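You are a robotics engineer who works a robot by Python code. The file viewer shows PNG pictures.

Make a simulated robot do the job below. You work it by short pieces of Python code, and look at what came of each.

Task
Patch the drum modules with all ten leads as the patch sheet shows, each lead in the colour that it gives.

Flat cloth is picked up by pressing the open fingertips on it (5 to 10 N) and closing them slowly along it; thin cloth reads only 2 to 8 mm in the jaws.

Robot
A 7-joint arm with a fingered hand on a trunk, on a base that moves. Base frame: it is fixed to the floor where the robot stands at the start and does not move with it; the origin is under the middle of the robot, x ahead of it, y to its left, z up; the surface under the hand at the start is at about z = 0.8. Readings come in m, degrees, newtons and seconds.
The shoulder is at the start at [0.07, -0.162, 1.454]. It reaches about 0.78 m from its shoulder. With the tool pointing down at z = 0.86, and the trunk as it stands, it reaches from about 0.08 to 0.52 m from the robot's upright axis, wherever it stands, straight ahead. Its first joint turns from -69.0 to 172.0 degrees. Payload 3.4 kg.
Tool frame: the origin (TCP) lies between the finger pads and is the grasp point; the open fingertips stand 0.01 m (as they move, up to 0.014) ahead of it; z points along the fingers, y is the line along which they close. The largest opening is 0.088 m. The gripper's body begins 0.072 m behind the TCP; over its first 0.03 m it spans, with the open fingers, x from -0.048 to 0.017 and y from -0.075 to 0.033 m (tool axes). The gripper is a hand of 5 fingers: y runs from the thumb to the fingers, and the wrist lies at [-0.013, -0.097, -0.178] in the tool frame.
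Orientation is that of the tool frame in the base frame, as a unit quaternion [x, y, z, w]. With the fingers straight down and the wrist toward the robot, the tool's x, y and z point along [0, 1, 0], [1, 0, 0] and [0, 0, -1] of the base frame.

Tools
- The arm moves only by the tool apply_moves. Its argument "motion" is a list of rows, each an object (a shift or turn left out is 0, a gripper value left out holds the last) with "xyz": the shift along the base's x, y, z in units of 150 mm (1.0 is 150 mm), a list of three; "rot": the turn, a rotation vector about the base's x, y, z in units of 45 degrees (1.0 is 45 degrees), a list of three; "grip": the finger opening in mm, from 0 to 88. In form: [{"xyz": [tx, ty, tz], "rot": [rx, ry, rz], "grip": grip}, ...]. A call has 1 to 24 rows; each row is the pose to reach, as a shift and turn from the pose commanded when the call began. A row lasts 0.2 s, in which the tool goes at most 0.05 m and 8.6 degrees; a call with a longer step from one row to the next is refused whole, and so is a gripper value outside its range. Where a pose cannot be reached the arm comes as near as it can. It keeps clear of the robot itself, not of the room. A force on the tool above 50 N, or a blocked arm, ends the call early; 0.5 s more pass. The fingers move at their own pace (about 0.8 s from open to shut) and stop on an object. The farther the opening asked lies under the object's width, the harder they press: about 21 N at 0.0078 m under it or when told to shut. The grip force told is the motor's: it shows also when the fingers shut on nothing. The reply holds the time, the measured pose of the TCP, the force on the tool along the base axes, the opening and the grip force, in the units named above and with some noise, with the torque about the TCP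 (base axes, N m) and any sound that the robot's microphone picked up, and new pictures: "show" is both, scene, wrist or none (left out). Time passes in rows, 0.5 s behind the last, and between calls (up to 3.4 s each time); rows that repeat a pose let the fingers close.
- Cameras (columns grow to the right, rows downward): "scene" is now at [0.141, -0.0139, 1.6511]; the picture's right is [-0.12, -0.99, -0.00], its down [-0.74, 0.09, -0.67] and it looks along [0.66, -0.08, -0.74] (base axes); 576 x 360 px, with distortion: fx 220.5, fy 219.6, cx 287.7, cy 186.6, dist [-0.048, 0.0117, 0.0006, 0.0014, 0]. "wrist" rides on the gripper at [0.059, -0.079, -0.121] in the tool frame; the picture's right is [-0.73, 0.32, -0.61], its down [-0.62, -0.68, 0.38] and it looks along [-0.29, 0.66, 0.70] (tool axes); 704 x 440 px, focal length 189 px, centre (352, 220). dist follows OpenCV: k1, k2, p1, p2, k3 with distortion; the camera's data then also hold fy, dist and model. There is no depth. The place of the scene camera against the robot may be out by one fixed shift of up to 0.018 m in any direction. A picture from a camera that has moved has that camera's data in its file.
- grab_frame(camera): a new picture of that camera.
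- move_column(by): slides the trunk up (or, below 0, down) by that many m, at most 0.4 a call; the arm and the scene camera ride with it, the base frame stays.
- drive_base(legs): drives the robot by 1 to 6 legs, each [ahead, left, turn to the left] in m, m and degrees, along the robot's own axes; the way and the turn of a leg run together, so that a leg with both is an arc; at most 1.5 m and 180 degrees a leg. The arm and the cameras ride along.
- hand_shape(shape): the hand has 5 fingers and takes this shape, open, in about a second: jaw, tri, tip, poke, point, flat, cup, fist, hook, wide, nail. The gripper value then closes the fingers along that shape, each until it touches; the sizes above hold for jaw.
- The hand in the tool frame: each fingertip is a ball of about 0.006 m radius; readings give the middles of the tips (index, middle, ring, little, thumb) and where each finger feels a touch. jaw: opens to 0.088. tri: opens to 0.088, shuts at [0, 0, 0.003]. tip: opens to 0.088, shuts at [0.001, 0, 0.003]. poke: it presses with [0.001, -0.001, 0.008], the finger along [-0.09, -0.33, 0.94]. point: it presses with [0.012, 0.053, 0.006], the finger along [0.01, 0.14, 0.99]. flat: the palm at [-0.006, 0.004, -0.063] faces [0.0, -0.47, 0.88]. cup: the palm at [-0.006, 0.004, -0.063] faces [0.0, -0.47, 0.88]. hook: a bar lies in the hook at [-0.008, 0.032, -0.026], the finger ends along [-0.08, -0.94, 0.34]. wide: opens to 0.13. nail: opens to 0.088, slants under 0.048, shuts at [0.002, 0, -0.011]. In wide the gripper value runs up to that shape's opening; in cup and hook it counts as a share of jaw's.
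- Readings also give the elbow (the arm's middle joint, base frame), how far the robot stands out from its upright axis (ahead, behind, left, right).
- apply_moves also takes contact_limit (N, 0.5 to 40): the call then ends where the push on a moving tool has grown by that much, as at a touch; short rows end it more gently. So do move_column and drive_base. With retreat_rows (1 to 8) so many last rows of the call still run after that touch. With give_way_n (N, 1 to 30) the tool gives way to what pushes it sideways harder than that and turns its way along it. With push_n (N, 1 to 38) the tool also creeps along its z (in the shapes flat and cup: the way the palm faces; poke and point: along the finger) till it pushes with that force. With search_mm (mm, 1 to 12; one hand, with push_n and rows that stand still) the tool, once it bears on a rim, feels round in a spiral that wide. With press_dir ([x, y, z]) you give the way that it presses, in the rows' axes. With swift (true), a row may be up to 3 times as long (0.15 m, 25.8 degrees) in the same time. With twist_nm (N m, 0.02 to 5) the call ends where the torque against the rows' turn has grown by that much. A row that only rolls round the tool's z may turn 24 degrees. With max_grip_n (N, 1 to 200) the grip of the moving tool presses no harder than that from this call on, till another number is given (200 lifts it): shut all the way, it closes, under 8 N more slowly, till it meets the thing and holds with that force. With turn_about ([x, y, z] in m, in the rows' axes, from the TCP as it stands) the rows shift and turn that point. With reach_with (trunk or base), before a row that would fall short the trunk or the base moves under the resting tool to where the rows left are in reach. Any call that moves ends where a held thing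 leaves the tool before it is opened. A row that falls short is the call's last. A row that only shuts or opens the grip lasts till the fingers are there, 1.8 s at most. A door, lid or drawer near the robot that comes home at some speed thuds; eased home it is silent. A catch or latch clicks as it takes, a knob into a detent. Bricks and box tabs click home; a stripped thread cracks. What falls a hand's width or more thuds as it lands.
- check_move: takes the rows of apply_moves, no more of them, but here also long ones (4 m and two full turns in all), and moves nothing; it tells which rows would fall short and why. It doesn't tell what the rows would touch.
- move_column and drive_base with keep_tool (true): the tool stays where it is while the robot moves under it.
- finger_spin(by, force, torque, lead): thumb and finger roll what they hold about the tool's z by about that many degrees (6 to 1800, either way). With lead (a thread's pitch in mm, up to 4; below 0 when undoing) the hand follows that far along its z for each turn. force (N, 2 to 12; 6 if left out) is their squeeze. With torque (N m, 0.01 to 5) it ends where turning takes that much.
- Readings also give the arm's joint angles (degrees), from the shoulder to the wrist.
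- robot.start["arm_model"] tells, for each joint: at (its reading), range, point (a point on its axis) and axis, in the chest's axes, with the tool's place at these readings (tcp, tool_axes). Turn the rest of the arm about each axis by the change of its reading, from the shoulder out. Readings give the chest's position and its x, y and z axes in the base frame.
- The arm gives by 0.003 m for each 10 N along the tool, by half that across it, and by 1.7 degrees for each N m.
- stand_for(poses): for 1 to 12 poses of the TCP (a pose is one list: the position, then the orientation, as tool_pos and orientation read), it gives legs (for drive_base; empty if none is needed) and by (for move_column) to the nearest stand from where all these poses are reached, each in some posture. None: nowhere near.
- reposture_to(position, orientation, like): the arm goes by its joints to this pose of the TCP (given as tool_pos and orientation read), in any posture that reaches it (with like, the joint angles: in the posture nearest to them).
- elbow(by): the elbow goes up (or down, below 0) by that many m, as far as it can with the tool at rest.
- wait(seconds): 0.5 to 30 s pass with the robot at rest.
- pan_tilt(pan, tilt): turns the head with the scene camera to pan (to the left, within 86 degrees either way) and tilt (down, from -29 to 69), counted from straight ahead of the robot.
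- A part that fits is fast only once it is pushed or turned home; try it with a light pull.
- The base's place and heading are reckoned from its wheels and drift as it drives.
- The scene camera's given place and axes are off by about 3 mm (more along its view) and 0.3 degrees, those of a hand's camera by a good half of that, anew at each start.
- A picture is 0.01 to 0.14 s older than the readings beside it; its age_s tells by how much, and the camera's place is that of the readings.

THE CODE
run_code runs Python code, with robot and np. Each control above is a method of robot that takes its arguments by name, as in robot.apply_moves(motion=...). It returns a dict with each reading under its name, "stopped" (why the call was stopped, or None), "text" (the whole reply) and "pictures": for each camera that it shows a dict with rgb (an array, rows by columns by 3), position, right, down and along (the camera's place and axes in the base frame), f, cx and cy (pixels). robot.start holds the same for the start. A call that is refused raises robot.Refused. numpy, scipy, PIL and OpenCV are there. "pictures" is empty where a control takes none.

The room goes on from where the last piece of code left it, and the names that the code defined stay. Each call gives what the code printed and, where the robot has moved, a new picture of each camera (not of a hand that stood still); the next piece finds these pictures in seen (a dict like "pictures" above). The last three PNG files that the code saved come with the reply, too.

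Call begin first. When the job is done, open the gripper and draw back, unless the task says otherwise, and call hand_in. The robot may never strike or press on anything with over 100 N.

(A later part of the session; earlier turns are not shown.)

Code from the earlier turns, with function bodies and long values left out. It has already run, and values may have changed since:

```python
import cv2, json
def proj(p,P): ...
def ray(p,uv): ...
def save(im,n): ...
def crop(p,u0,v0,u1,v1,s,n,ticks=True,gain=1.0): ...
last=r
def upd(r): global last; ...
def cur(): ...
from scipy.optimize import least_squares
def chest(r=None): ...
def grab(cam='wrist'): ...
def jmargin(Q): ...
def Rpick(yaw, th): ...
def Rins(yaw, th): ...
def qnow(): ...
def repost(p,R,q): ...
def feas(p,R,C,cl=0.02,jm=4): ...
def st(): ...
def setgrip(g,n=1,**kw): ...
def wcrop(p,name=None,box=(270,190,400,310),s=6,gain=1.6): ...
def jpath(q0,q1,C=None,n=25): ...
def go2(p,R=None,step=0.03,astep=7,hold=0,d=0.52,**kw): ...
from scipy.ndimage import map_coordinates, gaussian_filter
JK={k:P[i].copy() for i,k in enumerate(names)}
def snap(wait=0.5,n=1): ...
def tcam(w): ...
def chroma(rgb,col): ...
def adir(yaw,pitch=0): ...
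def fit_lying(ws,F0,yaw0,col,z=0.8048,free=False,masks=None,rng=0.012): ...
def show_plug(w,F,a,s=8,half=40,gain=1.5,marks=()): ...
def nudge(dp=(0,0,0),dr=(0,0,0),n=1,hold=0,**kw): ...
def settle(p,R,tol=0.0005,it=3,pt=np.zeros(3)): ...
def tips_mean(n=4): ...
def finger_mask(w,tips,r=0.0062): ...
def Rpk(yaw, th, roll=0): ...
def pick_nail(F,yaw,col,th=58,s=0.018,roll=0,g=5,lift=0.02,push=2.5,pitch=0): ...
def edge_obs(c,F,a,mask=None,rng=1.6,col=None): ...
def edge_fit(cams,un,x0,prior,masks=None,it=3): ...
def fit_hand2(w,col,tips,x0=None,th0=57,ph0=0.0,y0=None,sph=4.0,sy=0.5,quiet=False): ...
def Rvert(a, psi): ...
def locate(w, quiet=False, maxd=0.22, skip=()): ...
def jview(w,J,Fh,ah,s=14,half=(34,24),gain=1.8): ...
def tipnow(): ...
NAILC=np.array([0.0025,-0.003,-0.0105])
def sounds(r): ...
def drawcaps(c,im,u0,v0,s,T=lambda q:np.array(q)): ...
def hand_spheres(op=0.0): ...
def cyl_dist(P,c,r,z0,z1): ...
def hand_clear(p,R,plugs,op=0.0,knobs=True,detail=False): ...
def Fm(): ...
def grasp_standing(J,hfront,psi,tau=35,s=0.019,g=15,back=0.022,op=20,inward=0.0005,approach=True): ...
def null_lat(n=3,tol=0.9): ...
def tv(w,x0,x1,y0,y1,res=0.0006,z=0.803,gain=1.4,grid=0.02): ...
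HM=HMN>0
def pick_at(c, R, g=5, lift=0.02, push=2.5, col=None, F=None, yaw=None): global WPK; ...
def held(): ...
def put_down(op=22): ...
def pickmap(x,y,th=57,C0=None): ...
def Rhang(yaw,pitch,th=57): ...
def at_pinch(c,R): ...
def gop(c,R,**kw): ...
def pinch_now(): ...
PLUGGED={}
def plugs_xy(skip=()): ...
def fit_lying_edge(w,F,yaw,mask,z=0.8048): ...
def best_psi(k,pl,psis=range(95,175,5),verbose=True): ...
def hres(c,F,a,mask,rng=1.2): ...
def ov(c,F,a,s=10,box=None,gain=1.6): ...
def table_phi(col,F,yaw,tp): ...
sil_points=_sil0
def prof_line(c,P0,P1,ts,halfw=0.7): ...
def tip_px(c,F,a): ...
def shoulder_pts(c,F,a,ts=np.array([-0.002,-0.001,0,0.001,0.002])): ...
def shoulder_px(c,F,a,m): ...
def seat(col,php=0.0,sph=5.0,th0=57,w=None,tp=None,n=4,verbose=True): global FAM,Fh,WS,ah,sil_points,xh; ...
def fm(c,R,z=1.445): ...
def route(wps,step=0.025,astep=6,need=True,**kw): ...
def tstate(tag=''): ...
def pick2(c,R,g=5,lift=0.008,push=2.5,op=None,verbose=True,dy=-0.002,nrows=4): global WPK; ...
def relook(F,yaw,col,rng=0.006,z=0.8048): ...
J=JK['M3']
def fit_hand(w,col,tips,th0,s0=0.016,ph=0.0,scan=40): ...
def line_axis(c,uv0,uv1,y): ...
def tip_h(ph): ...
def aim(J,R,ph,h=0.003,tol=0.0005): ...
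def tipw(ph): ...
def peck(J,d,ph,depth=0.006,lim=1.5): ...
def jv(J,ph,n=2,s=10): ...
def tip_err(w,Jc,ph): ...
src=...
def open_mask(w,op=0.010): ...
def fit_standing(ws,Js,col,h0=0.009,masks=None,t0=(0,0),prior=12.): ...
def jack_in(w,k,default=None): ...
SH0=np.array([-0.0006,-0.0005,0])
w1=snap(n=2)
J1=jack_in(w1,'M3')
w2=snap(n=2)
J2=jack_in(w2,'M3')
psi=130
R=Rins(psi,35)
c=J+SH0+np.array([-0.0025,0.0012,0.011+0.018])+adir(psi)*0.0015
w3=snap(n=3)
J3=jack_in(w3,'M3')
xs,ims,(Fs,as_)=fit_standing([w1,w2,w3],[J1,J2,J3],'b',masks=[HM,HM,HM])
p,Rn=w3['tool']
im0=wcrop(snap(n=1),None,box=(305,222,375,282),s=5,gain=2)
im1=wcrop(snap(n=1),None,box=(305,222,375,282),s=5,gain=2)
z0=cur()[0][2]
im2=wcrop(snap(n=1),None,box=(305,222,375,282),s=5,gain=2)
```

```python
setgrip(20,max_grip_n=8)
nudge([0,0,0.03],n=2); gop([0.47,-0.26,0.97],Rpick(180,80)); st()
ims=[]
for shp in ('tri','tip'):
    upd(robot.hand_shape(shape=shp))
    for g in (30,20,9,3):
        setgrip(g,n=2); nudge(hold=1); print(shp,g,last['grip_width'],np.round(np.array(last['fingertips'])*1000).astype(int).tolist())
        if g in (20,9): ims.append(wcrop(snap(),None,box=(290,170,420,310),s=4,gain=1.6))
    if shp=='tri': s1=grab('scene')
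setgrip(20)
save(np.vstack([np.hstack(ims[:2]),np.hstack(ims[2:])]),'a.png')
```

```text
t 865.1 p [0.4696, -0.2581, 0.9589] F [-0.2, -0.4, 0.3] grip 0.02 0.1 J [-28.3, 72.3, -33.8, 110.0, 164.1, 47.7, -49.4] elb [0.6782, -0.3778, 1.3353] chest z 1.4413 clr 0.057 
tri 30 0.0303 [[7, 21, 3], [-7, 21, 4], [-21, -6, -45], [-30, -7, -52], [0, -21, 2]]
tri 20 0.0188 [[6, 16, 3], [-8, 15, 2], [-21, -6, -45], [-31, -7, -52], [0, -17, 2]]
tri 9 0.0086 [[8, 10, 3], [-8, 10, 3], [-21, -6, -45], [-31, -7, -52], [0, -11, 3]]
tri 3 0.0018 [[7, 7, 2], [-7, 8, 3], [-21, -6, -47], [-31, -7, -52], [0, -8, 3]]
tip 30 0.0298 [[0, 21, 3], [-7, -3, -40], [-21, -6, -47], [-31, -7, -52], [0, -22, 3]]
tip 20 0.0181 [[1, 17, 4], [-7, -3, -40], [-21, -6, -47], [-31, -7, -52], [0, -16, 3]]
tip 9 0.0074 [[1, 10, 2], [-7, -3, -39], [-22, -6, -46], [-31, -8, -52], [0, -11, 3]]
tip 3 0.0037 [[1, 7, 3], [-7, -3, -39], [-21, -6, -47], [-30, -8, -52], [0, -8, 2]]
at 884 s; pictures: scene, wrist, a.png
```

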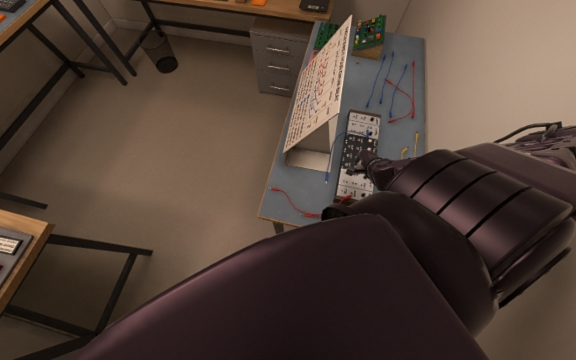

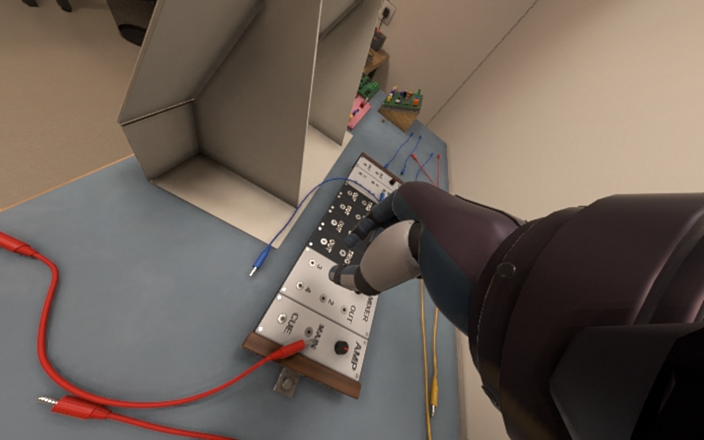

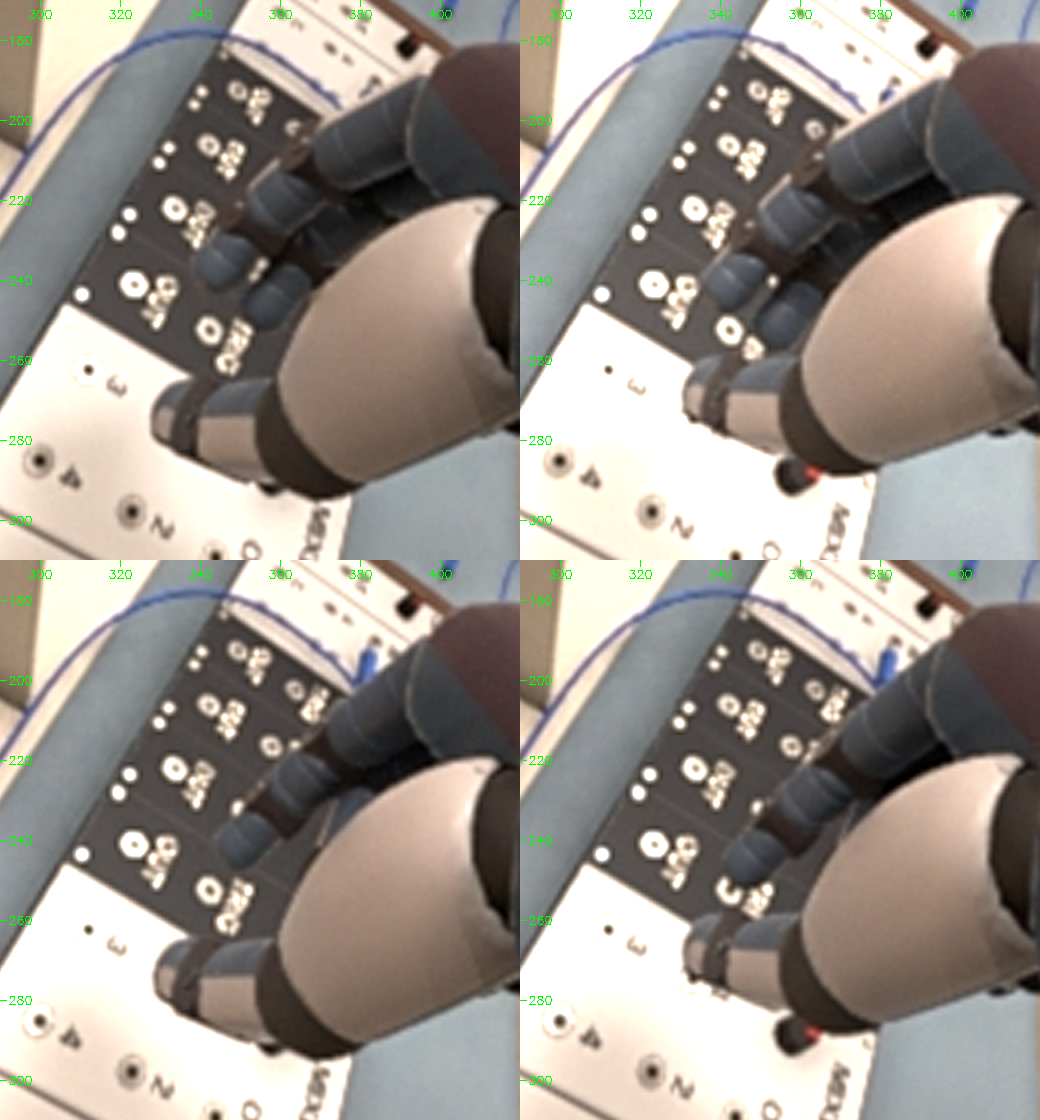

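```python
src='''
def plan_repost(p,R,near=None,k=5,cl=0.02,filt=None):
    C=chest(); Q,E=feas(p,R,C,cl=cl,jm=6)
    if filt is not None: m=np.array([filt(np.degrees(q)) for q in Q],bool); Q,E=Q[m],E[m]
    if len(Q)==0: print('no posture'); return []
    sc=np.minimum(jmargin(Q),25)-(0.15*np.degrees(np.abs(Q-np.radians(near)).max(1)) if near is not None else 0)
    out=[]
    for i in np.argsort(-sc)[:k*3:3]:
        c,z,ps=jpath(qnow(),Q[i]); out.append((c,z,Q[i])); print('  q',np.round(np.degrees(Q[i])),'clear %.3f zmin %.3f'%(c,z),'box',np.round(ps.min(0),2),np.round(ps.max(0),2))
    return out
'''
open('lib25.py','w').write(src); exec(src)
for c_,R in (([0.46,-0.26,1.0],Rpick(200,75)),([0.46,-0.26,1.02],Rpick(180,80)),([0.46,-0.26,1.0],Rins(130,20))):
    print(c_); o=plan_repost(np.array(c_),R,near=[-8,44,-23,80,-40,20,112],k=3)
```

```text
[0.46, -0.26, 1.0]
  q [ -4.  88. -66. 112. -39. -33. 152.] clear 0.046 zmin 0.949 box [ 0.35 -0.38  0.96] [ 0.47 -0.25  1.02]
  q [-49.  85. -18. 112. -35. -30. 145.] clear 0.048 zmin 0.949 box [ 0.37 -0.37  0.96] [ 0.47 -0.25  1.02]
  q [-35.  20.  34. 112.  46. -52.   3.] clear -0.019 zmin 0.949 box [ 0.29 -0.26  0.96] [ 0.47 -0.25  1.08]
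[0.46, -0.26, 1.02]
  q [-45.  38.  18. 123.  11. -54.  67.] clear 0.020 zmin 0.949 box [ 0.29 -0.35  0.96] [ 0.47 -0.26  1.06]
  q [-42.  30.  22. 123.  14. -56.  55.] clear 0.014 zmin 0.949 box [ 0.28 -0.34  0.96] [ 0.47 -0.26  1.07]
  q [-38.  23.  26. 123.  16. -58.  45.] clear 0.008 zmin 0.949 box [ 0.27 -0.33  0.96] [ 0.47 -0.26  1.08]
[0.46, -0.26, 1.0]
  q [-38.  59.  11.  93. -70.  54.  57.] clear -0.045 zmin 0.949 box [ 0.32 -0.3   0.96] [ 0.47 -0.17  1.16]
  q [-41.  69.   2.  93. -56.  44.  50.] clear -0.050 zmin 0.949 box [ 0.34 -0.29  0.96] [ 0.47 -0.18  1.12]
  q [-40.  76.  -6.  93. -44.  38.  42.] clear -0.033 zmin 0.949 box [ 0.35 -0.28  0.96] [ 0.47 -0.19  1.1 ]
at 884 s; pictures: none, as the robot has not moved
```

```python
pT=np.array([0.42,-0.27,0.95]); RT=Rpick(235,65)
o=plan_repost(pT,RT,near=[-8,44,-23,70,-56,34,112],k=4)
c,z,q=max(o,key=lambda t:min(t[0],0.04)*10+min(t[1],0.93))
if c>0.025 and z>0.9: repost(pT,RT,q); st()
```

```text
q [-24.  62. -17.  84. -52.  27. 124.] clear -0.034 zmin 0.940 box [ 0.33 -0.29  0.95] [ 0.47 -0.2   1.08]
  q [-22.  65. -23.  84. -43.  24. 118.] clear -0.024 zmin 0.940 box [ 0.34 -0.29  0.95] [ 0.47 -0.2   1.06]
  q [-27.  50.   2.  84. -75.  40. 136.] clear -0.045 zmin 0.940 box [ 0.31 -0.29  0.95] [ 0.47 -0.18  1.12]
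  q [-14.  70. -38.  84. -21.  20. 102.] clear -0.003 zmin 0.940 box [ 0.35 -0.28  0.95] [ 0.47 -0.21  1.04]
at 884 s; pictures: none, as the robot has not moved
```

```python
pT=np.array([0.46,-0.26,1.0]); RT=Rpick(200,75)
o=plan_repost(pT,RT,near=[-30,80,-35,112,-30,-35,140],k=3)
c,z,q=max(o,key=lambda t:min(t[0],0.04)*10+min(t[1],0.93)-abs(np.degrees(t[2][1])-65)*0.001)
if c>0.03 and z>0.9: repost(pT,RT,q); st()
go2([0.44,-0.25,0.93],Rpick(225,65)); st()
w1=snap(n=2)
go2([0.425,-0.235,0.885],Rpick(255,70)); st()
w2=snap(n=2)
save(np.hstack([crop(w1,220,180,400,340,3,None,gain=1.5),crop(w2,220,180,400,340,3,None,gain=1.5)]),'a.png')
```

```text
q [ -4.  88. -66. 112. -39. -33. 152.] clear 0.046 zmin 0.949 box [ 0.35 -0.38  0.96] [ 0.47 -0.25  1.02]
  q [-56.  81.  -8. 112. -31. -28. 138.] clear 0.046 zmin 0.949 box [ 0.37 -0.36  0.96] [ 0.47 -0.25  1.03]
  q [-43.  33.  25. 112.  44. -39.  21.] clear -0.004 zmin 0.949 box [ 0.31 -0.28  0.96] [ 0.47 -0.25  1.06]
t 888.4 p [0.4592, -0.2604, 0.9995] F [0.5, -0.1, -0.7] grip 0.0197 0.0 J [-58.5, 80.4, -4.3, 112.3, -28.4, -26.9, 134.4] elb [0.6868, -0.368, 1.3893] chest z 1.4403 clr 0.048 
t 890.3 p [0.4405, -0.2494, 0.9315] F [-0.1, 0.5, -0.2] grip 0.0197 0.1 J [-24.5, 60.5, -17.7, 78.6, -40.7, 22.2, 118.0] elb [0.6679, -0.4041, 1.2858] chest z 1.4403 clr 0.067 
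t 892.9 p [0.4255, -0.2349, 0.885] F [0.1, 0.5, 0.5] grip 0.0197 0.0 J [4.1, 49.9, -30.7, 47.5, -54.7, 52.2, 96.5] elb [0.5824, -0.3743, 1.2316] chest z 1.4403 clr 0.049
at 893 s; pictures: scene, wrist, a.png
```

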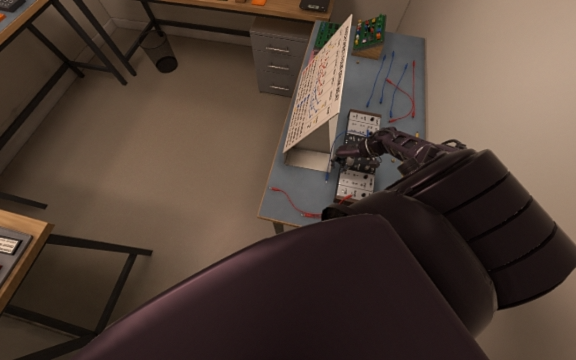

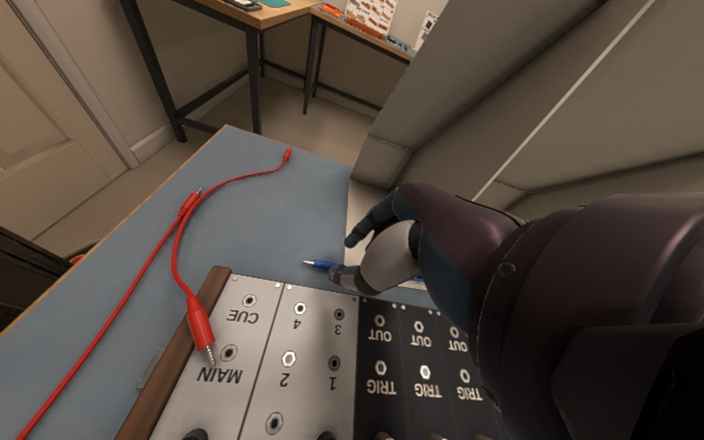

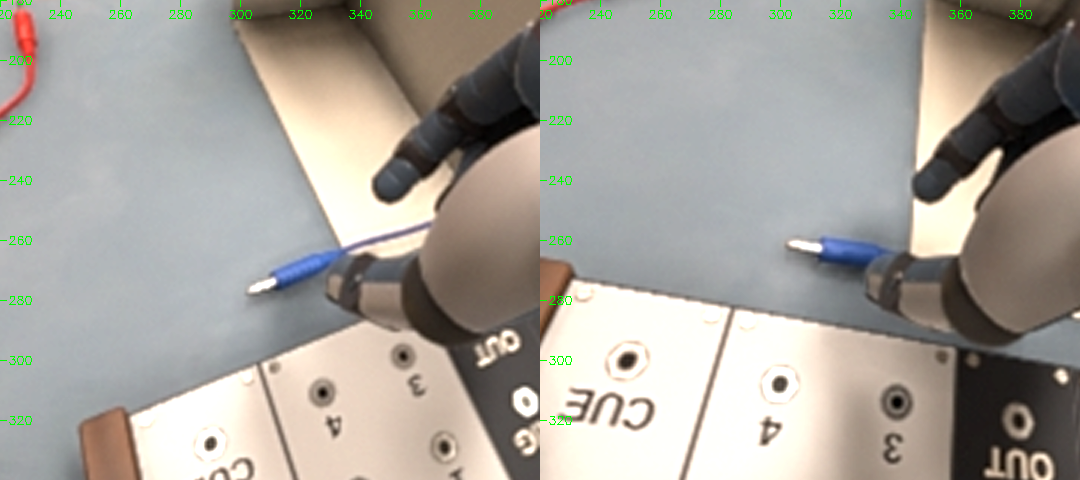

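```python
F,yaw,pit,rms=fit_lying([w1,w2],[0.40,-0.262],262,'b',masks=[HM,HM],rng=0.015); print(F,yaw,rms)
c=tcam(w2)
def onx(uv,x):
    d=np.array(ray(c,uv)).ravel(); return c['position']+d*(x-c['position'][0])/d[0]
print('tri9 thumb IP',onx((337,270),0.001),'MCP',onx((358,276),0.003))
print('tri20 thumb IP',onx((334,275),0.001),'MCP',onx((357,279),0.003))
print('tri9 index tip',onx((343,241),0.007),'DIP',onx((351,231),0.008),'PIP',onx((365,214),0.010),'MCP',onx((394,197),0.012))
print('tri20 index tip',onx((345,236),0.007),'DIP',onx((351,226),0.008),'PIP',onx((366,210),0.010))
print(proj(c,[[0,-0.011,0.003],[0.007,0.010,0.003],[-0.0075,0.010,0.003]]))
```

```text
[ 0.4004 -0.2524  0.8048] 276.99237197427055 0.2430218511969952
tri9 thumb IP [ 0.001  -0.0131  0.0046] MCP [ 0.003  -0.0269 -0.0308]
tri20 thumb IP [ 0.001  -0.0174  0.006 ] MCP [ 0.003  -0.029  -0.0308]
tri9 index tip [0.007  0.0127 0.0045] DIP [ 0.008   0.0197 -0.0045] PIP [ 0.01    0.0301 -0.0208] MCP [ 0.012   0.0245 -0.0557]
tri20 index tip [0.007  0.0189 0.0052] DIP [0.008  0.0282 0.0001] PIP [ 0.01    0.036  -0.0196]
[[340.0652 267.9954]
 [342.8933 242.8048]
 [355.0417 252.4652]]
at 893 s; pictures: none, as the robot has not moved
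```

```python
src='''
_hs_nail=globals().get('_hs_nail',hand_spheres)
def hand_spheres(op=0.0):
    if last['shape']=='nail' and not globals().get('FORCE_TRI'): return _hs_nail(op)
    I=[(0.007,0.011+op,0.002,0.0065),(0.008,0.020+op,-0.006,0.0065),(0.010,0.029+0.8*op,-0.022,0.007),(0.012,0.023,-0.058,0.008)]
    T=[(0.0,-0.012-op,0.002,0.007),(0.001,-0.021-op,-0.010,0.0075),(0.003,-0.029-0.4*op,-0.034,0.009),(0.012,-0.030,-0.070,0.012),(0.008,-0.04,-0.09,0.014)]
    M=[(-0.0075,0.011+op,0.002,0.0065),(-0.007,0.020+op,-0.006,0.0065),(-0.006,0.029+0.8*op,-0.024,0.007),(-0.004,0.023,-0.06,0.008)]
    Rg=[(-0.021,-0.006,-0.046,0.006),(-0.022,0.005,-0.032,0.0065),(-0.022,0.026,-0.036,0.007)]
    L=[(-0.031,-0.007,-0.052,0.006),(-0.036,0.008,-0.033,0.007),(-0.038,0.02,-0.042,0.007),(-0.038,0.012,-0.07,0.009),(-0.035,-0.04,-0.105,0.013)]
    P=[(0.012,0.022,-0.062,0.008),(0.008,-0.005,-0.085,0.013),(0.0,-0.04,-0.11,0.02)]
    Cm=[(0.025,-0.07,-0.135,0.006),(0.066,-0.087,-0.131,0.006)]
    out=[]
    for ch in (I,T,M,Rg,L,P,Cm):
        ch=np.array(ch)
        for a,b in zip(ch[:-1],ch[1:]):
            n=max(2,int(np.linalg.norm((b-a)[:3])/0.004)); out+=list(np.linspace(a,b,n))
    out+=[(0.064,-0.088,-0.13,0.019),(-0.013,-0.06,-0.128,0.04),(-0.013,-0.097,-0.178,0.05)]
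    return np.array(out)
TRIC=np.array([0.0,0.0,0.003])
def t3(tag=''):
    T=np.array(last['fingertips']); t=last.get('touch') or [None]*5
    s_=tag+' w %.1f f %.1f F %s'%(last['grip_width']*1000,last['grasp_force'],np.round(Fm(),1))
    for i,nm in ((0,'I'),(1,'M'),(4,'T'),(2,'R'),(3,'L')):
        if i in (0,1,4) or t[i] is not None: s_+=' %s%s'%(nm,np.round(T[i]*1000).astype(int).tolist())+('' if t[i] is None else '>%s'%np.round((np.array(t[i])-T[i])*1000).astype(int).tolist())
    print(s_)
def held3():
    t=last.get('touch'); return t is not None and t[4] is not None and (t[0] is not None or t[1] is not None)
def pick3(c,R,g=8,lift=0.01,push=3,op=None,verbose=True):
    global WPK
    pt=np.array(c)+[0,0,0.002]-R.apply(TRIC)
    go2(pt+[0,0,0.016],R,grip=op); settle(pt+[0,0,0.008],R,tol=0.0007,it=2)
    r=nudge([0,0,-0.012],n=6,contact_limit=2.5)
    upd(robot.apply_moves(motion=[{}]*4,push_n=push,press_dir=[0,0,-1]))
    if verbose: t3('  down %.1f'%((cur()[0][2]-pt[2])*1000))
    upd(robot.apply_moves(motion=[{'grip':0}]*4,push_n=push,press_dir=[0,0,-1],max_grip_n=g))
    if verbose: t3('  shut %.1f'%((cur()[0][2]-pt[2])*1000))
    WPK=snap(wait=0) if False else None
    r=nudge([0,0,lift],n=max(3,int(lift/0.005)),hold=2)
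    if verbose: t3('  lift')
    return r['stopped'] is None and held3()
'''
open('lib26.py','w').write(src); exec(src)
upd(robot.hand_shape(shape='tri')); setgrip(18,n=2)
R=Rpk(272,74,4); c=F-adir(yaw)*0.014
print(hand_clear(c+[0,0,0.002]-R.apply(TRIC),R,{},0.004,detail=True))
```

```text
{'knob': np.float64(0.05140134228533524), 'case': np.float64(-0.0034628472232438754), 'sheet': np.float64(0.03783286915508021), 'wall': np.float64(0.23985097962090735)}
at 897 s; pictures: scene, wrist
```

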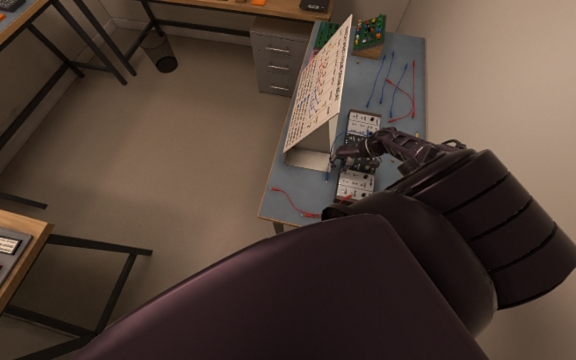

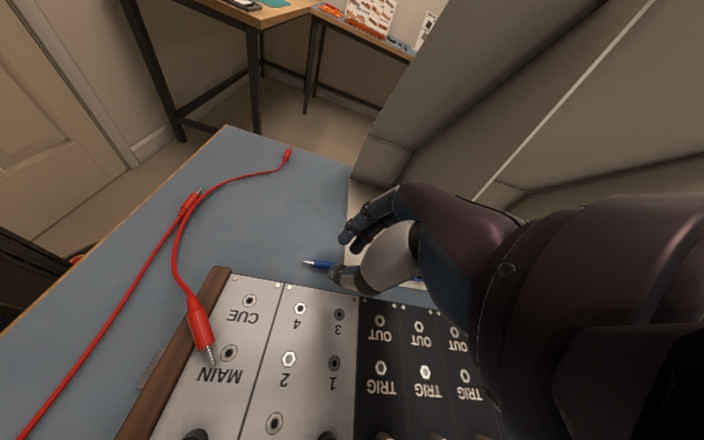

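```python
R=Rpk(268,75,2); c=F-adir(yaw)*0.014+[-0.003,0,0]
print(hand_clear(c+[0,0,0.002]-R.apply(TRIC),R,{},0.004))
go2(c+[0,0,0.06],R,step=0.02)
ok=pick3(c,R,g=10); print(ok); st()
w=snap(n=2); save(wcrop(w,None,box=(295,210,385,300),s=7,gain=1.8),'a.png')
```

```text
(np.float64(0.0007241117801768063), 'case')
  down 1.6 w 18.8 f 0.2 F [0.2 0.6 2.6] I[6, 14, 3] M[-7, 14, 3]>[-2, 0, 6] T[0, -15, 2]
  shut 2.7 w 3.2 f 4.9 F [-0.5  0.2  3.3] I[7, 6, 3]>[-1, -5, 3] M[-8, 8, 3]>[2, -4, 2] T[0, -9, 2]>[1, 4, 3]
  lift w 0.0 f 9.8 F [-0.4  0.3  0.6] I[7, 3, 3] M[-8, 2, 3] T[0, -3, 1]
False
t 907.6 p [0.3962, -0.2375, 0.8195] F [-0.2, 0.5, 0.5] grip 0.0 9.8 J [10.4, 45.4, -33.2, 43.0, -61.4, 55.5, 86.9] elb [0.5505, -0.3674, 1.1675] chest z 1.3878 clr 0.041 stopped in row 5: the held thing left the tool; the commanded pose is now the measured one
at 908 s; pictures: scene, wrist, a.png
```

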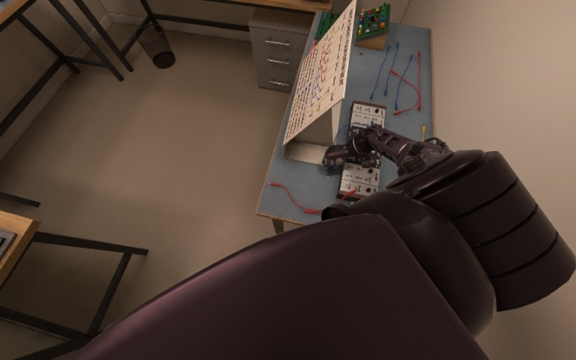

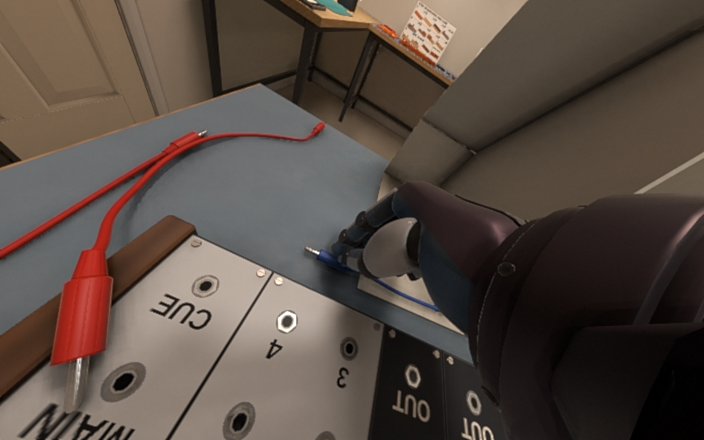

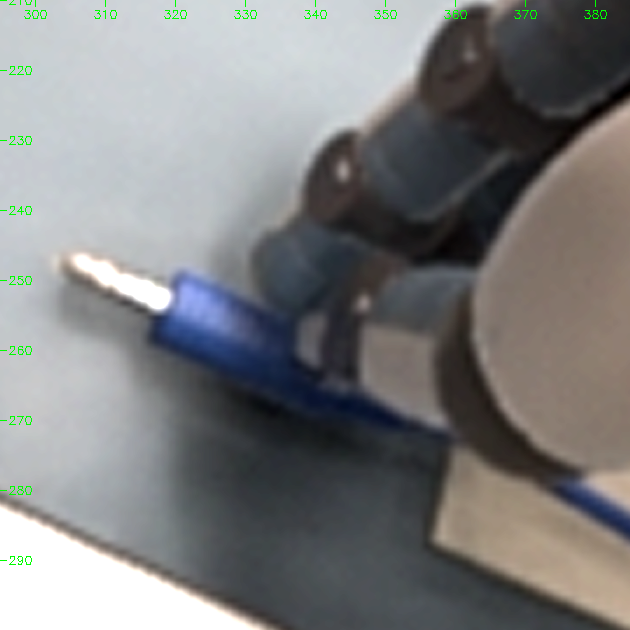

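```python
setgrip(18); nudge([0,0,0.055],n=3); upd(robot.hand_shape(shape='nail')); setgrip(20,n=2)
go2(at_pinch([0.41,-0.225,0.862],Rpick(262,80)),Rpick(262,80))
F,yaw,w=relook([0.397,-0.253],268,'b',rng=0.009)
for yw,roll in ((yaw,0),(yaw-8,0),(yaw,-4)):
    R=Rpk(yw,86,roll); c=F-adir(yaw)*0.015; print(yw,roll,hand_clear(c-R.apply([0.002,-0.002,-0.0082]),R,{},0.007,detail=True))
save(show_plug(w,F,adir(yaw),s=6),'a.png'); st()
```

```text
plug [ 0.3981 -0.2565  0.8048] yaw 273.6 rms 0.21
273.57593815622295 0 {'knob': np.float64(0.0597460904987742), 'case': np.float64(-0.008), 'sheet': np.float64(0.05318338565724455), 'wall': np.float64(0.2546602124097234)}
265.57593815622295 0 {'knob': np.float64(0.056901105455074104), 'case': np.float64(-0.008), 'sheet': np.float64(0.05238640404152468), 'wall': np.float64(0.25101833001621193)}
273.57593815622295 -4 {'knob': np.float64(0.06850187707380648), 'case': np.float64(-0.00594681019170034), 'sheet': np.float64(0.052840619840018796), 'wall': np.float64(0.2666111207294997)}
t 915.1 p [0.4081, -0.2222, 0.8496] F [0.1, -0.6, -1.0] grip 0.0206 0.1 J [1.8, 55.0, -32.7, 62.3, -61.7, 41.6, 99.6] elb [0.5966, -0.3696, 1.199] chest z 1.3876 clr 0.039
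at 915 s; pictures: scene, wrist, a.png
```

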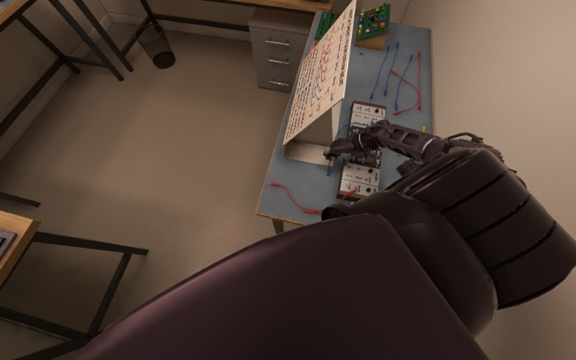

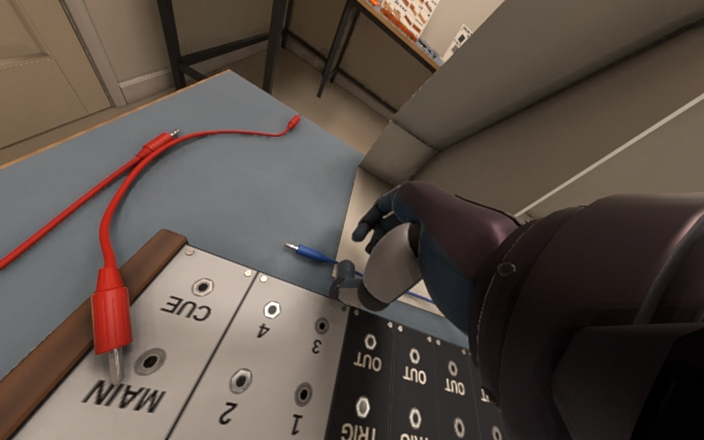

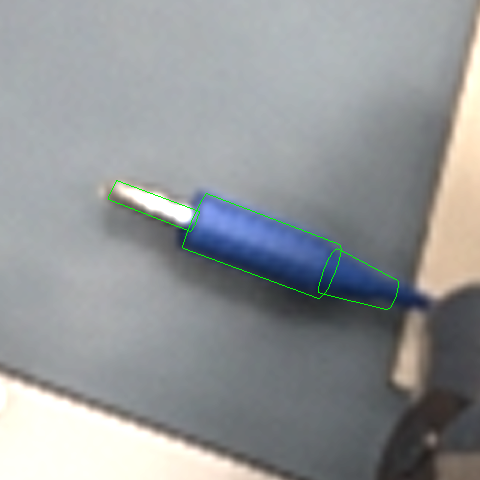

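```python
nudge([0,0,0.02],n=2); upd(robot.hand_shape(shape='tri')); setgrip(17,n=2)
R=Rpk(270,89,0); c=F-adir(yaw)*0.012+[-0.002,0,0]
print(hand_clear(c+[0,0,0.002]-R.apply(TRIC),R,{},0.0035))
go2(c+[0,0,0.06],R,step=0.02)
ok=pick3(c,R,g=6,lift=0.002); print(ok)
nudge([-0.025,-0.008,0],n=4,hold=1); t3('slid')
nudge([0,0,0.008],n=3,hold=3); t3('up')
w=snap(n=2); save(wcrop(w,None,box=(295,210,385,300),s=6,gain=1.8),'a.png')
```

```text
(np.float64(0.002891251052615512), 'case')
  down 0.3 w 17.2 f 0.0 F [-0.2  0.3  2.4] I[7, 15, 3]>[-2, 1, 7] M[-7, 14, 3]>[-5, 0, 6] T[0, -14, 2]>[3, -3, 8]
  shut 0.3 w 4.9 f 5.6 F [-0.1 -0.5  3.4] I[9, 6, 3]>[-2, -4, 2] M[-8, 7, 3]>[-1, -4, 0] T[0, -11, 2]>[2, 4, 2]
  lift w 5.3 f 6.3 F [-0.3 -0.  -0.3] I[9, 6, 3]>[0, -4, 2] M[-8, 7, 3]>[0, -4, 1] T[2, -11, 2]>[0, 3, 2]
True
slid w 5.3 f 5.9 F [ 0.7 -0.2 -0.6] I[9, 6, 3]>[0, -4, 2] M[-8, 7, 3]>[-1, -5, 1] T[2, -11, 2]>[-1, 4, 2]
up w 5.3 f 5.2 F [ 0.  -0.4 -0.1] I[9, 6, 3]>[-1, -3, 1] M[-8, 7, 3]>[0, -4, 0] T[2, -11, 2]>[-1, 4, 3]
at 931 s; pictures: scene, wrist, a.png
```

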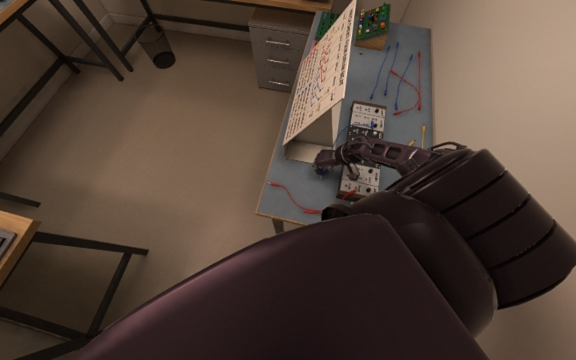

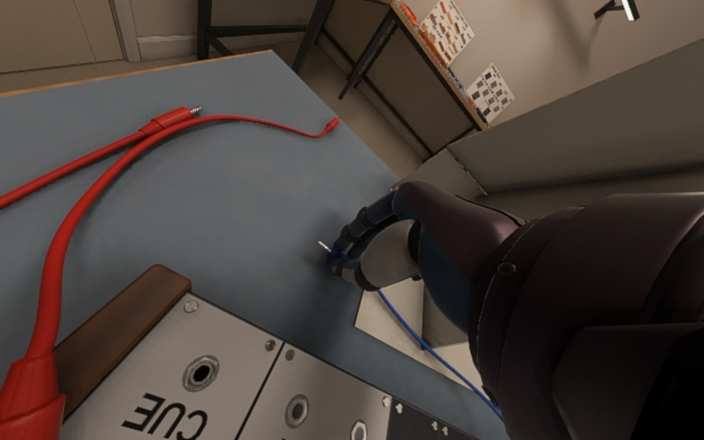

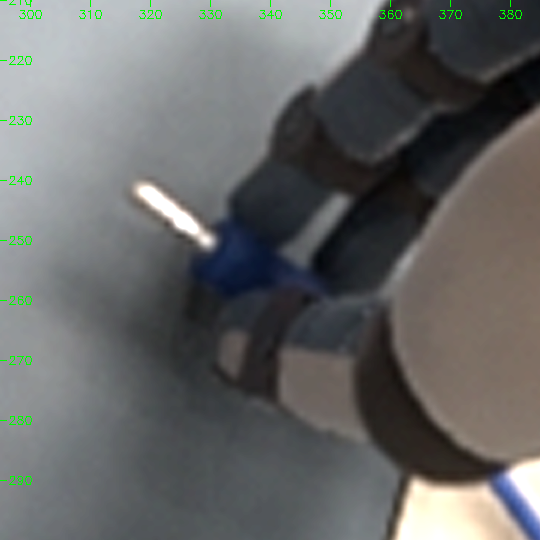

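```python
def gt(c,R,**kw): return go2(np.array(c,float)-R.apply(TRIC),R,**kw)
def route3(wps,step=0.02,astep=6,need=True,**kw):
    for c,R in wps:
        r=gt(c,R,step=step,astep=astep,**kw)
        if r['stopped'] or (need and not held3()): print('STOP at',c,r['stopped'],held3()); st(); return False
    return True
def RV(yaw,pitch,th=89): return Rhang(yaw,pitch,th)
ok=route3([([0.385,-0.26,0.875],RV(262,0)),([0.46,-0.295,0.90],RV(255,0)),([0.46,-0.26,0.885],RV(225,-10))]); t3(); st()
s=grab('scene'); w=snap()
save(np.hstack([crop(s,260,90,420,230,4,None,gain=1.3),cv2.resize(w['rgb'],None,fx=1.273,fy=1.273)[:560]]),'a.png')
```

```text
STOP at [0.385, -0.26, 0.875] stopped in row 2: the held thing left the tool; the commanded pose is now the measured one False
t 932.4 p [0.3776, -0.2549, 0.8398] F [0.9, 0.4, 0.4] grip 0.0 2.7 J [-0.4, 56.8, -40.4, 76.3, -71.7, 25.1, 106.0] elb [0.6092, -0.374, 1.2025] chest z 1.388 clr 0.071 stopped in row 2: the held thing left the tool; the commanded pose is now the measured one
 w 0.0 f 2.7 F [0.9 0.4 0.4] I[6, 3, 3] M[-7, 2, 4] T[0, -7, 2]
t 932.4 p [0.3776, -0.2549, 0.8398] F [0.9, 0.4, 0.4] grip 0.0 2.7 J [-0.4, 56.8, -40.4, 76.3, -71.7, 25.1, 106.0] elb [0.6092, -0.374, 1.2025] chest z 1.388 clr 0.071 stopped in row 2: the held thing left the tool; the commanded pose is now the measured one
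at 933 s; pictures: scene, wrist, a.png
```

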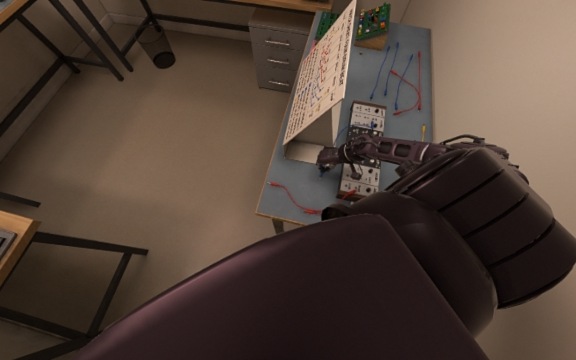

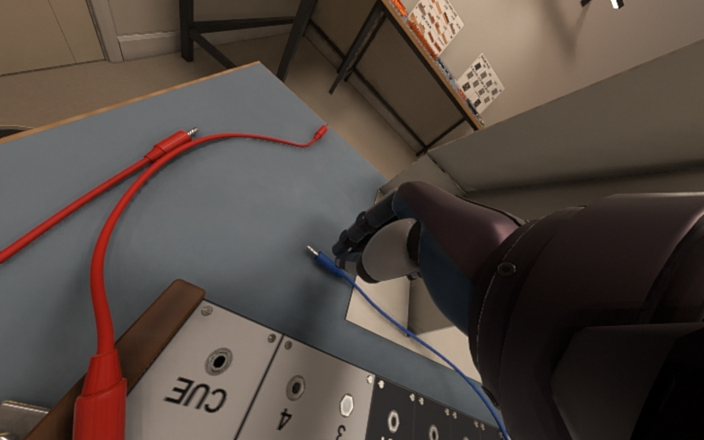

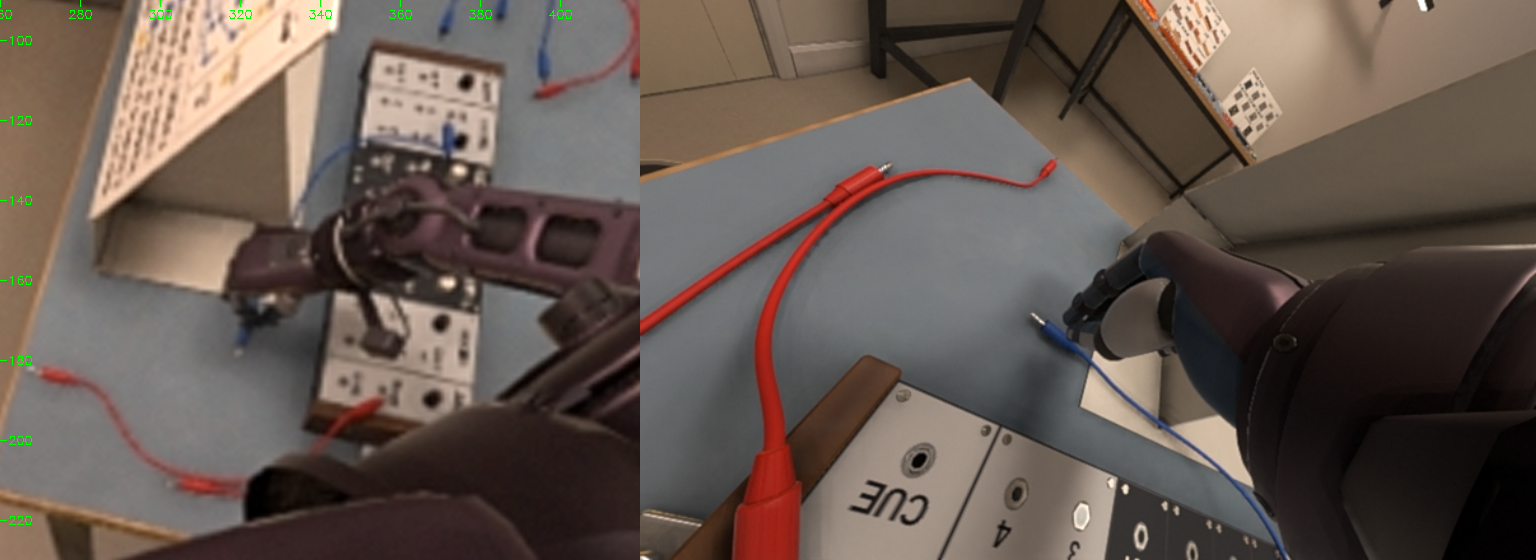

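```python
setgrip(18); gt([0.378,-0.235,0.85],RV(268,0,80))
HMT=np.zeros((440,704),np.uint8)
cv2.fillPoly(HMT,[np.array([[704,190],[520,210],[415,178],[392,188],[362,203],[338,232],[338,244],[350,247],[352,256],[364,254],[360,263],[330,263],[325,274],[330,286],[360,298],[420,290],[465,345],[495,440],[704,440]],np.int32)],1); HMT=HMT>0
def relook(F,yaw,col,rng=0.006,z=0.8048):
    w=snap(n=1); F,yaw,pit,rms=fit_lying(w,F,yaw,col,z=z,masks=[HM if last['shape']=='nail' else HMT],rng=rng); print('  plug',np.round(F,4),'yaw %.1f rms %.2f'%(yaw,rms)); return F,yaw,w
F,yaw,w=relook([0.372,-0.262],270,'b',rng=0.015)
ims=[]
for g in (3,):
    R=Rpk(yaw,89,0); c=F-adir(yaw)*0.012
    ok=pick3(c,R,g=g,lift=0.005,push=4); t0=last['clock']
    for i in range(7):
        ims.append(wcrop(snap(wait=0.5),None,box=(310,230,360,280),s=4,gain=1.8)); t3('t %.1f'%(last['clock']-t0))
        if not held3(): break
        upd(robot.wait(seconds=1.5))
save(np.hstack(ims),'a.png')
```

```text
plug [ 0.3715 -0.2677  0.8048] yaw 263.7 rms 0.17
  down -1.0 w 20.0 f 0.1 F [ 0.2 -0.2  1.7] I[7, 14, 4]>[-4, 2, 7] M[-7, 15, 3]>[-2, -2, 6] T[0, -16, 1]
  shut -0.8 w 6.4 f 3.1 F [-0.1 -0.3  4.8] I[8, 7, 2]>[0, -5, 2] M[-8, 7, 3]>[-2, -3, 3] T[0, -12, 2]>[1, 2, 4]
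  lift w 5.5 f 3.0 F [-0.3  0.3 -0.1] I[8, 7, 2]>[0, -5, 2] M[-8, 7, 4]>[0, -4, -1] T[-2, -12, 3]>[1, 5, 1]
t 0.5 w 5.3 f 3.2 F [-0.2 -0.2 -0.5] I[8, 7, 2]>[0, -5, 2] M[-8, 7, 4]>[1, -3, 1] T[-2, -12, 3]>[1, 5, 1]
t 2.5 w 4.1 f 3.3 F [ 0.  -0.3  0.4] I[7, 7, 3]>[0, -5, 2] M[-8, 7, 4]>[0, -5, 1] T[-2, -12, 3]>[1, 5, 1]
t 4.5 w 4.1 f 3.4 F [-0.2 -0.3 -0.2] I[7, 7, 3]>[-1, -4, 2] M[-8, 7, 4]>[0, -4, 1] T[-2, -12, 3]>[1, 4, 2]
t 6.6 w 4.1 f 3.2 F [-0.2  0.2 -0.3] I[7, 7, 3]>[-1, -5, 2] M[-8, 7, 4]>[0, -3, 0] T[-2, -12, 3]>[0, 5, 2]
t 8.6 w 5.1 f 3.2 F [0.4 0.1 0. ] I[7, 7, 3]>[0, -6, 1] M[-8, 8, 4]>[0, -5, 1] T[-2, -11, 2]>[1, 3, 2]
t 10.6 w 5.1 f 2.8 F [-0.1 -0.1  0.1] I[7, 7, 3]>[-1, -6, 2] M[-8, 8, 4]>[0, -5, 0] T[-2, -11, 2]>[1, 4, 2]
t 12.6 w 5.6 f 2.7 F [ 0.1 -0.1  0.2] I[7, 7, 3]>[-1, -5, 2] M[-9, 6, 4]>[1, -3, 0] T[-1, -12, 2]>[1, 4, 1]
at 958 s; pictures: scene, wrist, a.png
```

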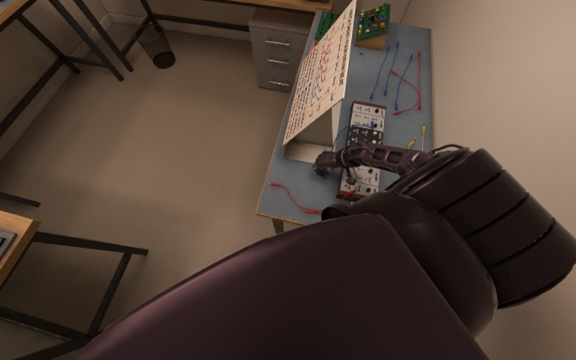

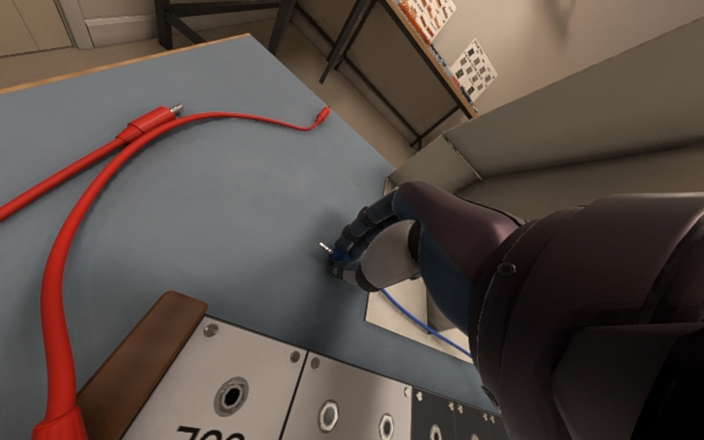

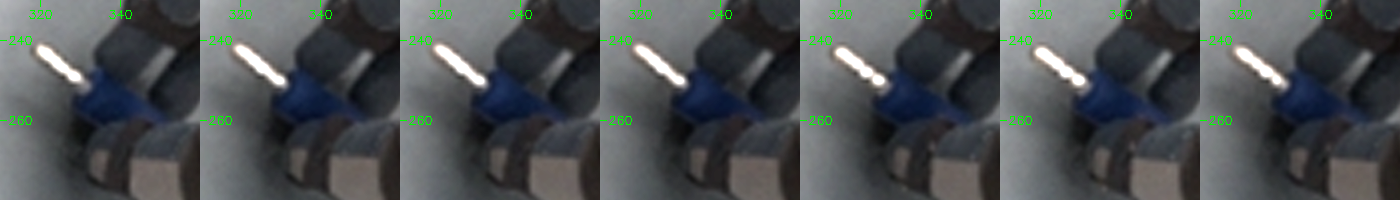

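```python
t3()
ok=route3([([0.385,-0.26,0.875],RV(262,0)),([0.46,-0.295,0.895],RV(255,0)),([0.46,-0.26,0.885],RV(225,-10))],step=0.015); t3(); st()
s=grab('scene'); w=snap()
save(np.hstack([crop(s,260,90,420,230,4,None,gain=1.3),wcrop(w,None,box=(295,210,388,303),s=6,gain=1.8)[:560] if False else cv2.resize(wcrop(w,None,box=(295,210,388,303),s=6,gain=1.8),(560,560))]),'a.png')
```

```text
w 7.4 f 2.5 F [-0.1 -0.2  0.2] I[7, 6, 3]>[0, -4, 1] M[-8, 8, 3]>[0, -6, 1] T[-1, -12, 2]>[1, 4, 1]
 w 4.9 f 2.7 F [-0.1 -0.5 -0.1] I[7, 8, 4]>[-1, -5, 2] M[-8, 7, 3]>[1, -4, 2] T[1, -12, 3]>[-1, 4, 1]
t 965.1 p [0.4588, -0.2607, 0.8894] F [-0.1, -0.5, -0.1] grip 0.0049 2.7 J [-8.8, 65.4, -55.1, 92.0, -30.8, -29.7, 98.4] elb [0.6466, -0.3775, 1.2929] chest z 1.4432 clr 0.088
at 966 s; pictures: scene, wrist, a.png
```

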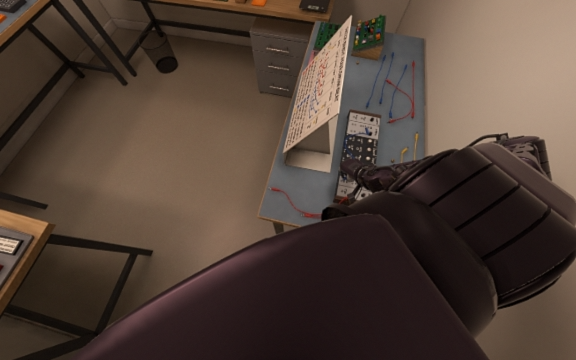

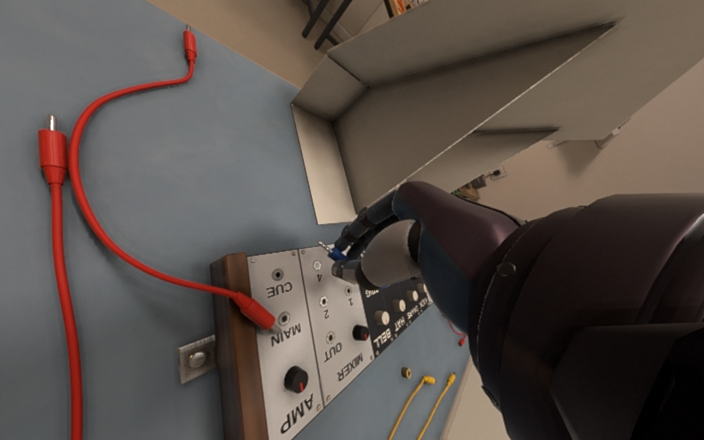

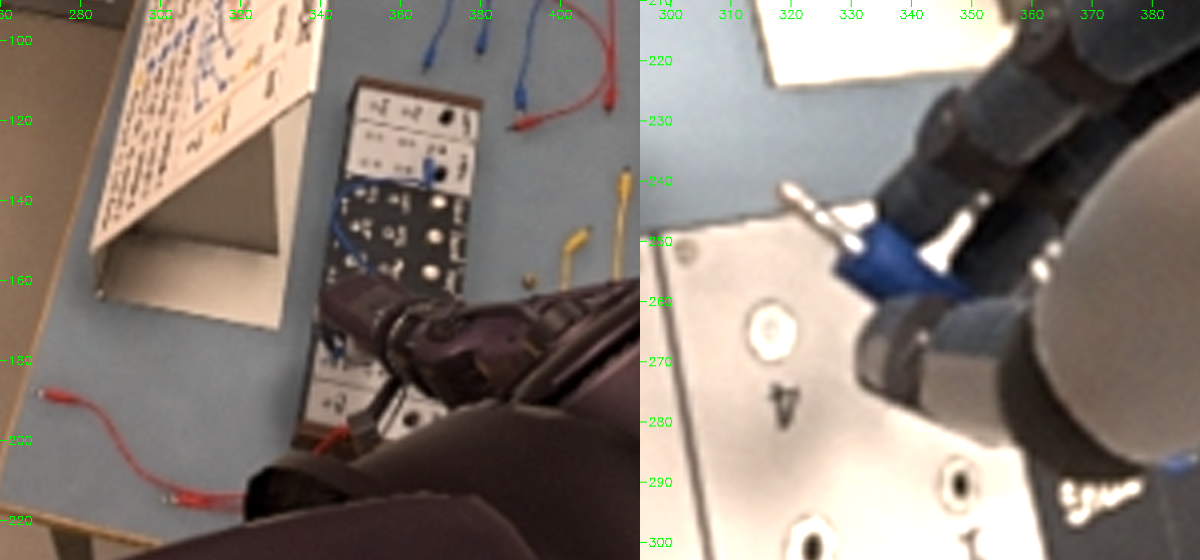

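```python
R=RV(215,-30); tip=np.array([0.376,-0.2815,0.8025]); c=tip-adir(215,-30)*0.026-R.apply([0,0,0.0015])
print(hand_clear(c-R.apply(TRIC),R,{},0.005,detail=True))
ok=route3([([0.41,-0.262,0.865],RV(217,-22)),(c+[0,0,0.008],R)],step=0.012); t3()
r=nudge([0,0,-0.008],n=5,contact_limit=1.5); t3('down'); im0=wcrop(snap(),None,box=(290,205,400,315),s=4,gain=1.8)
setgrip(22,n=2); im1=wcrop(snap(),None,box=(290,205,400,315),s=4,gain=1.8)
nudge(R.apply([0,0,-0.03]),n=3); w1=snap(n=2); im2=wcrop(w1,None,box=(290,205,400,315),s=4,gain=1.8); st()
save(np.hstack([im0,im1,im2]),'a.png')
```

```text
{'knob': np.float64(0.11928355706722044), 'case': np.float64(0.027617316175108216), 'sheet': np.float64(0.1042730990146225), 'wall': np.float64(0.3580814468737296)}
 w 6.7 f 2.8 F [ 0.5  0.2 -0.3] I[7, 6, 3]>[0, -4, 0] M[-7, 7, 4]>[-1, -4, 1] T[-2, -12, 2]>[1, 5, 2]
down w 6.9 f 3.2 F [ 0.3  0.4 -0.6] I[8, 6, 3]>[-1, -3, 2] M[-7, 8, 4]>[1, -6, 0] T[0, -11, 2]>[0, 5, 1]
t 976.4 p [0.3797, -0.2796, 0.8477] F [0.5, -0.2, -0.1] grip 0.0222 0.1 J [4.2, 41.1, -62.5, 82.2, -24.5, -63.3, 78.8] elb [0.558, -0.4065, 1.1956] chest z 1.4455 clr 0.105
at 978 s; pictures: scene, wrist, a.png
```

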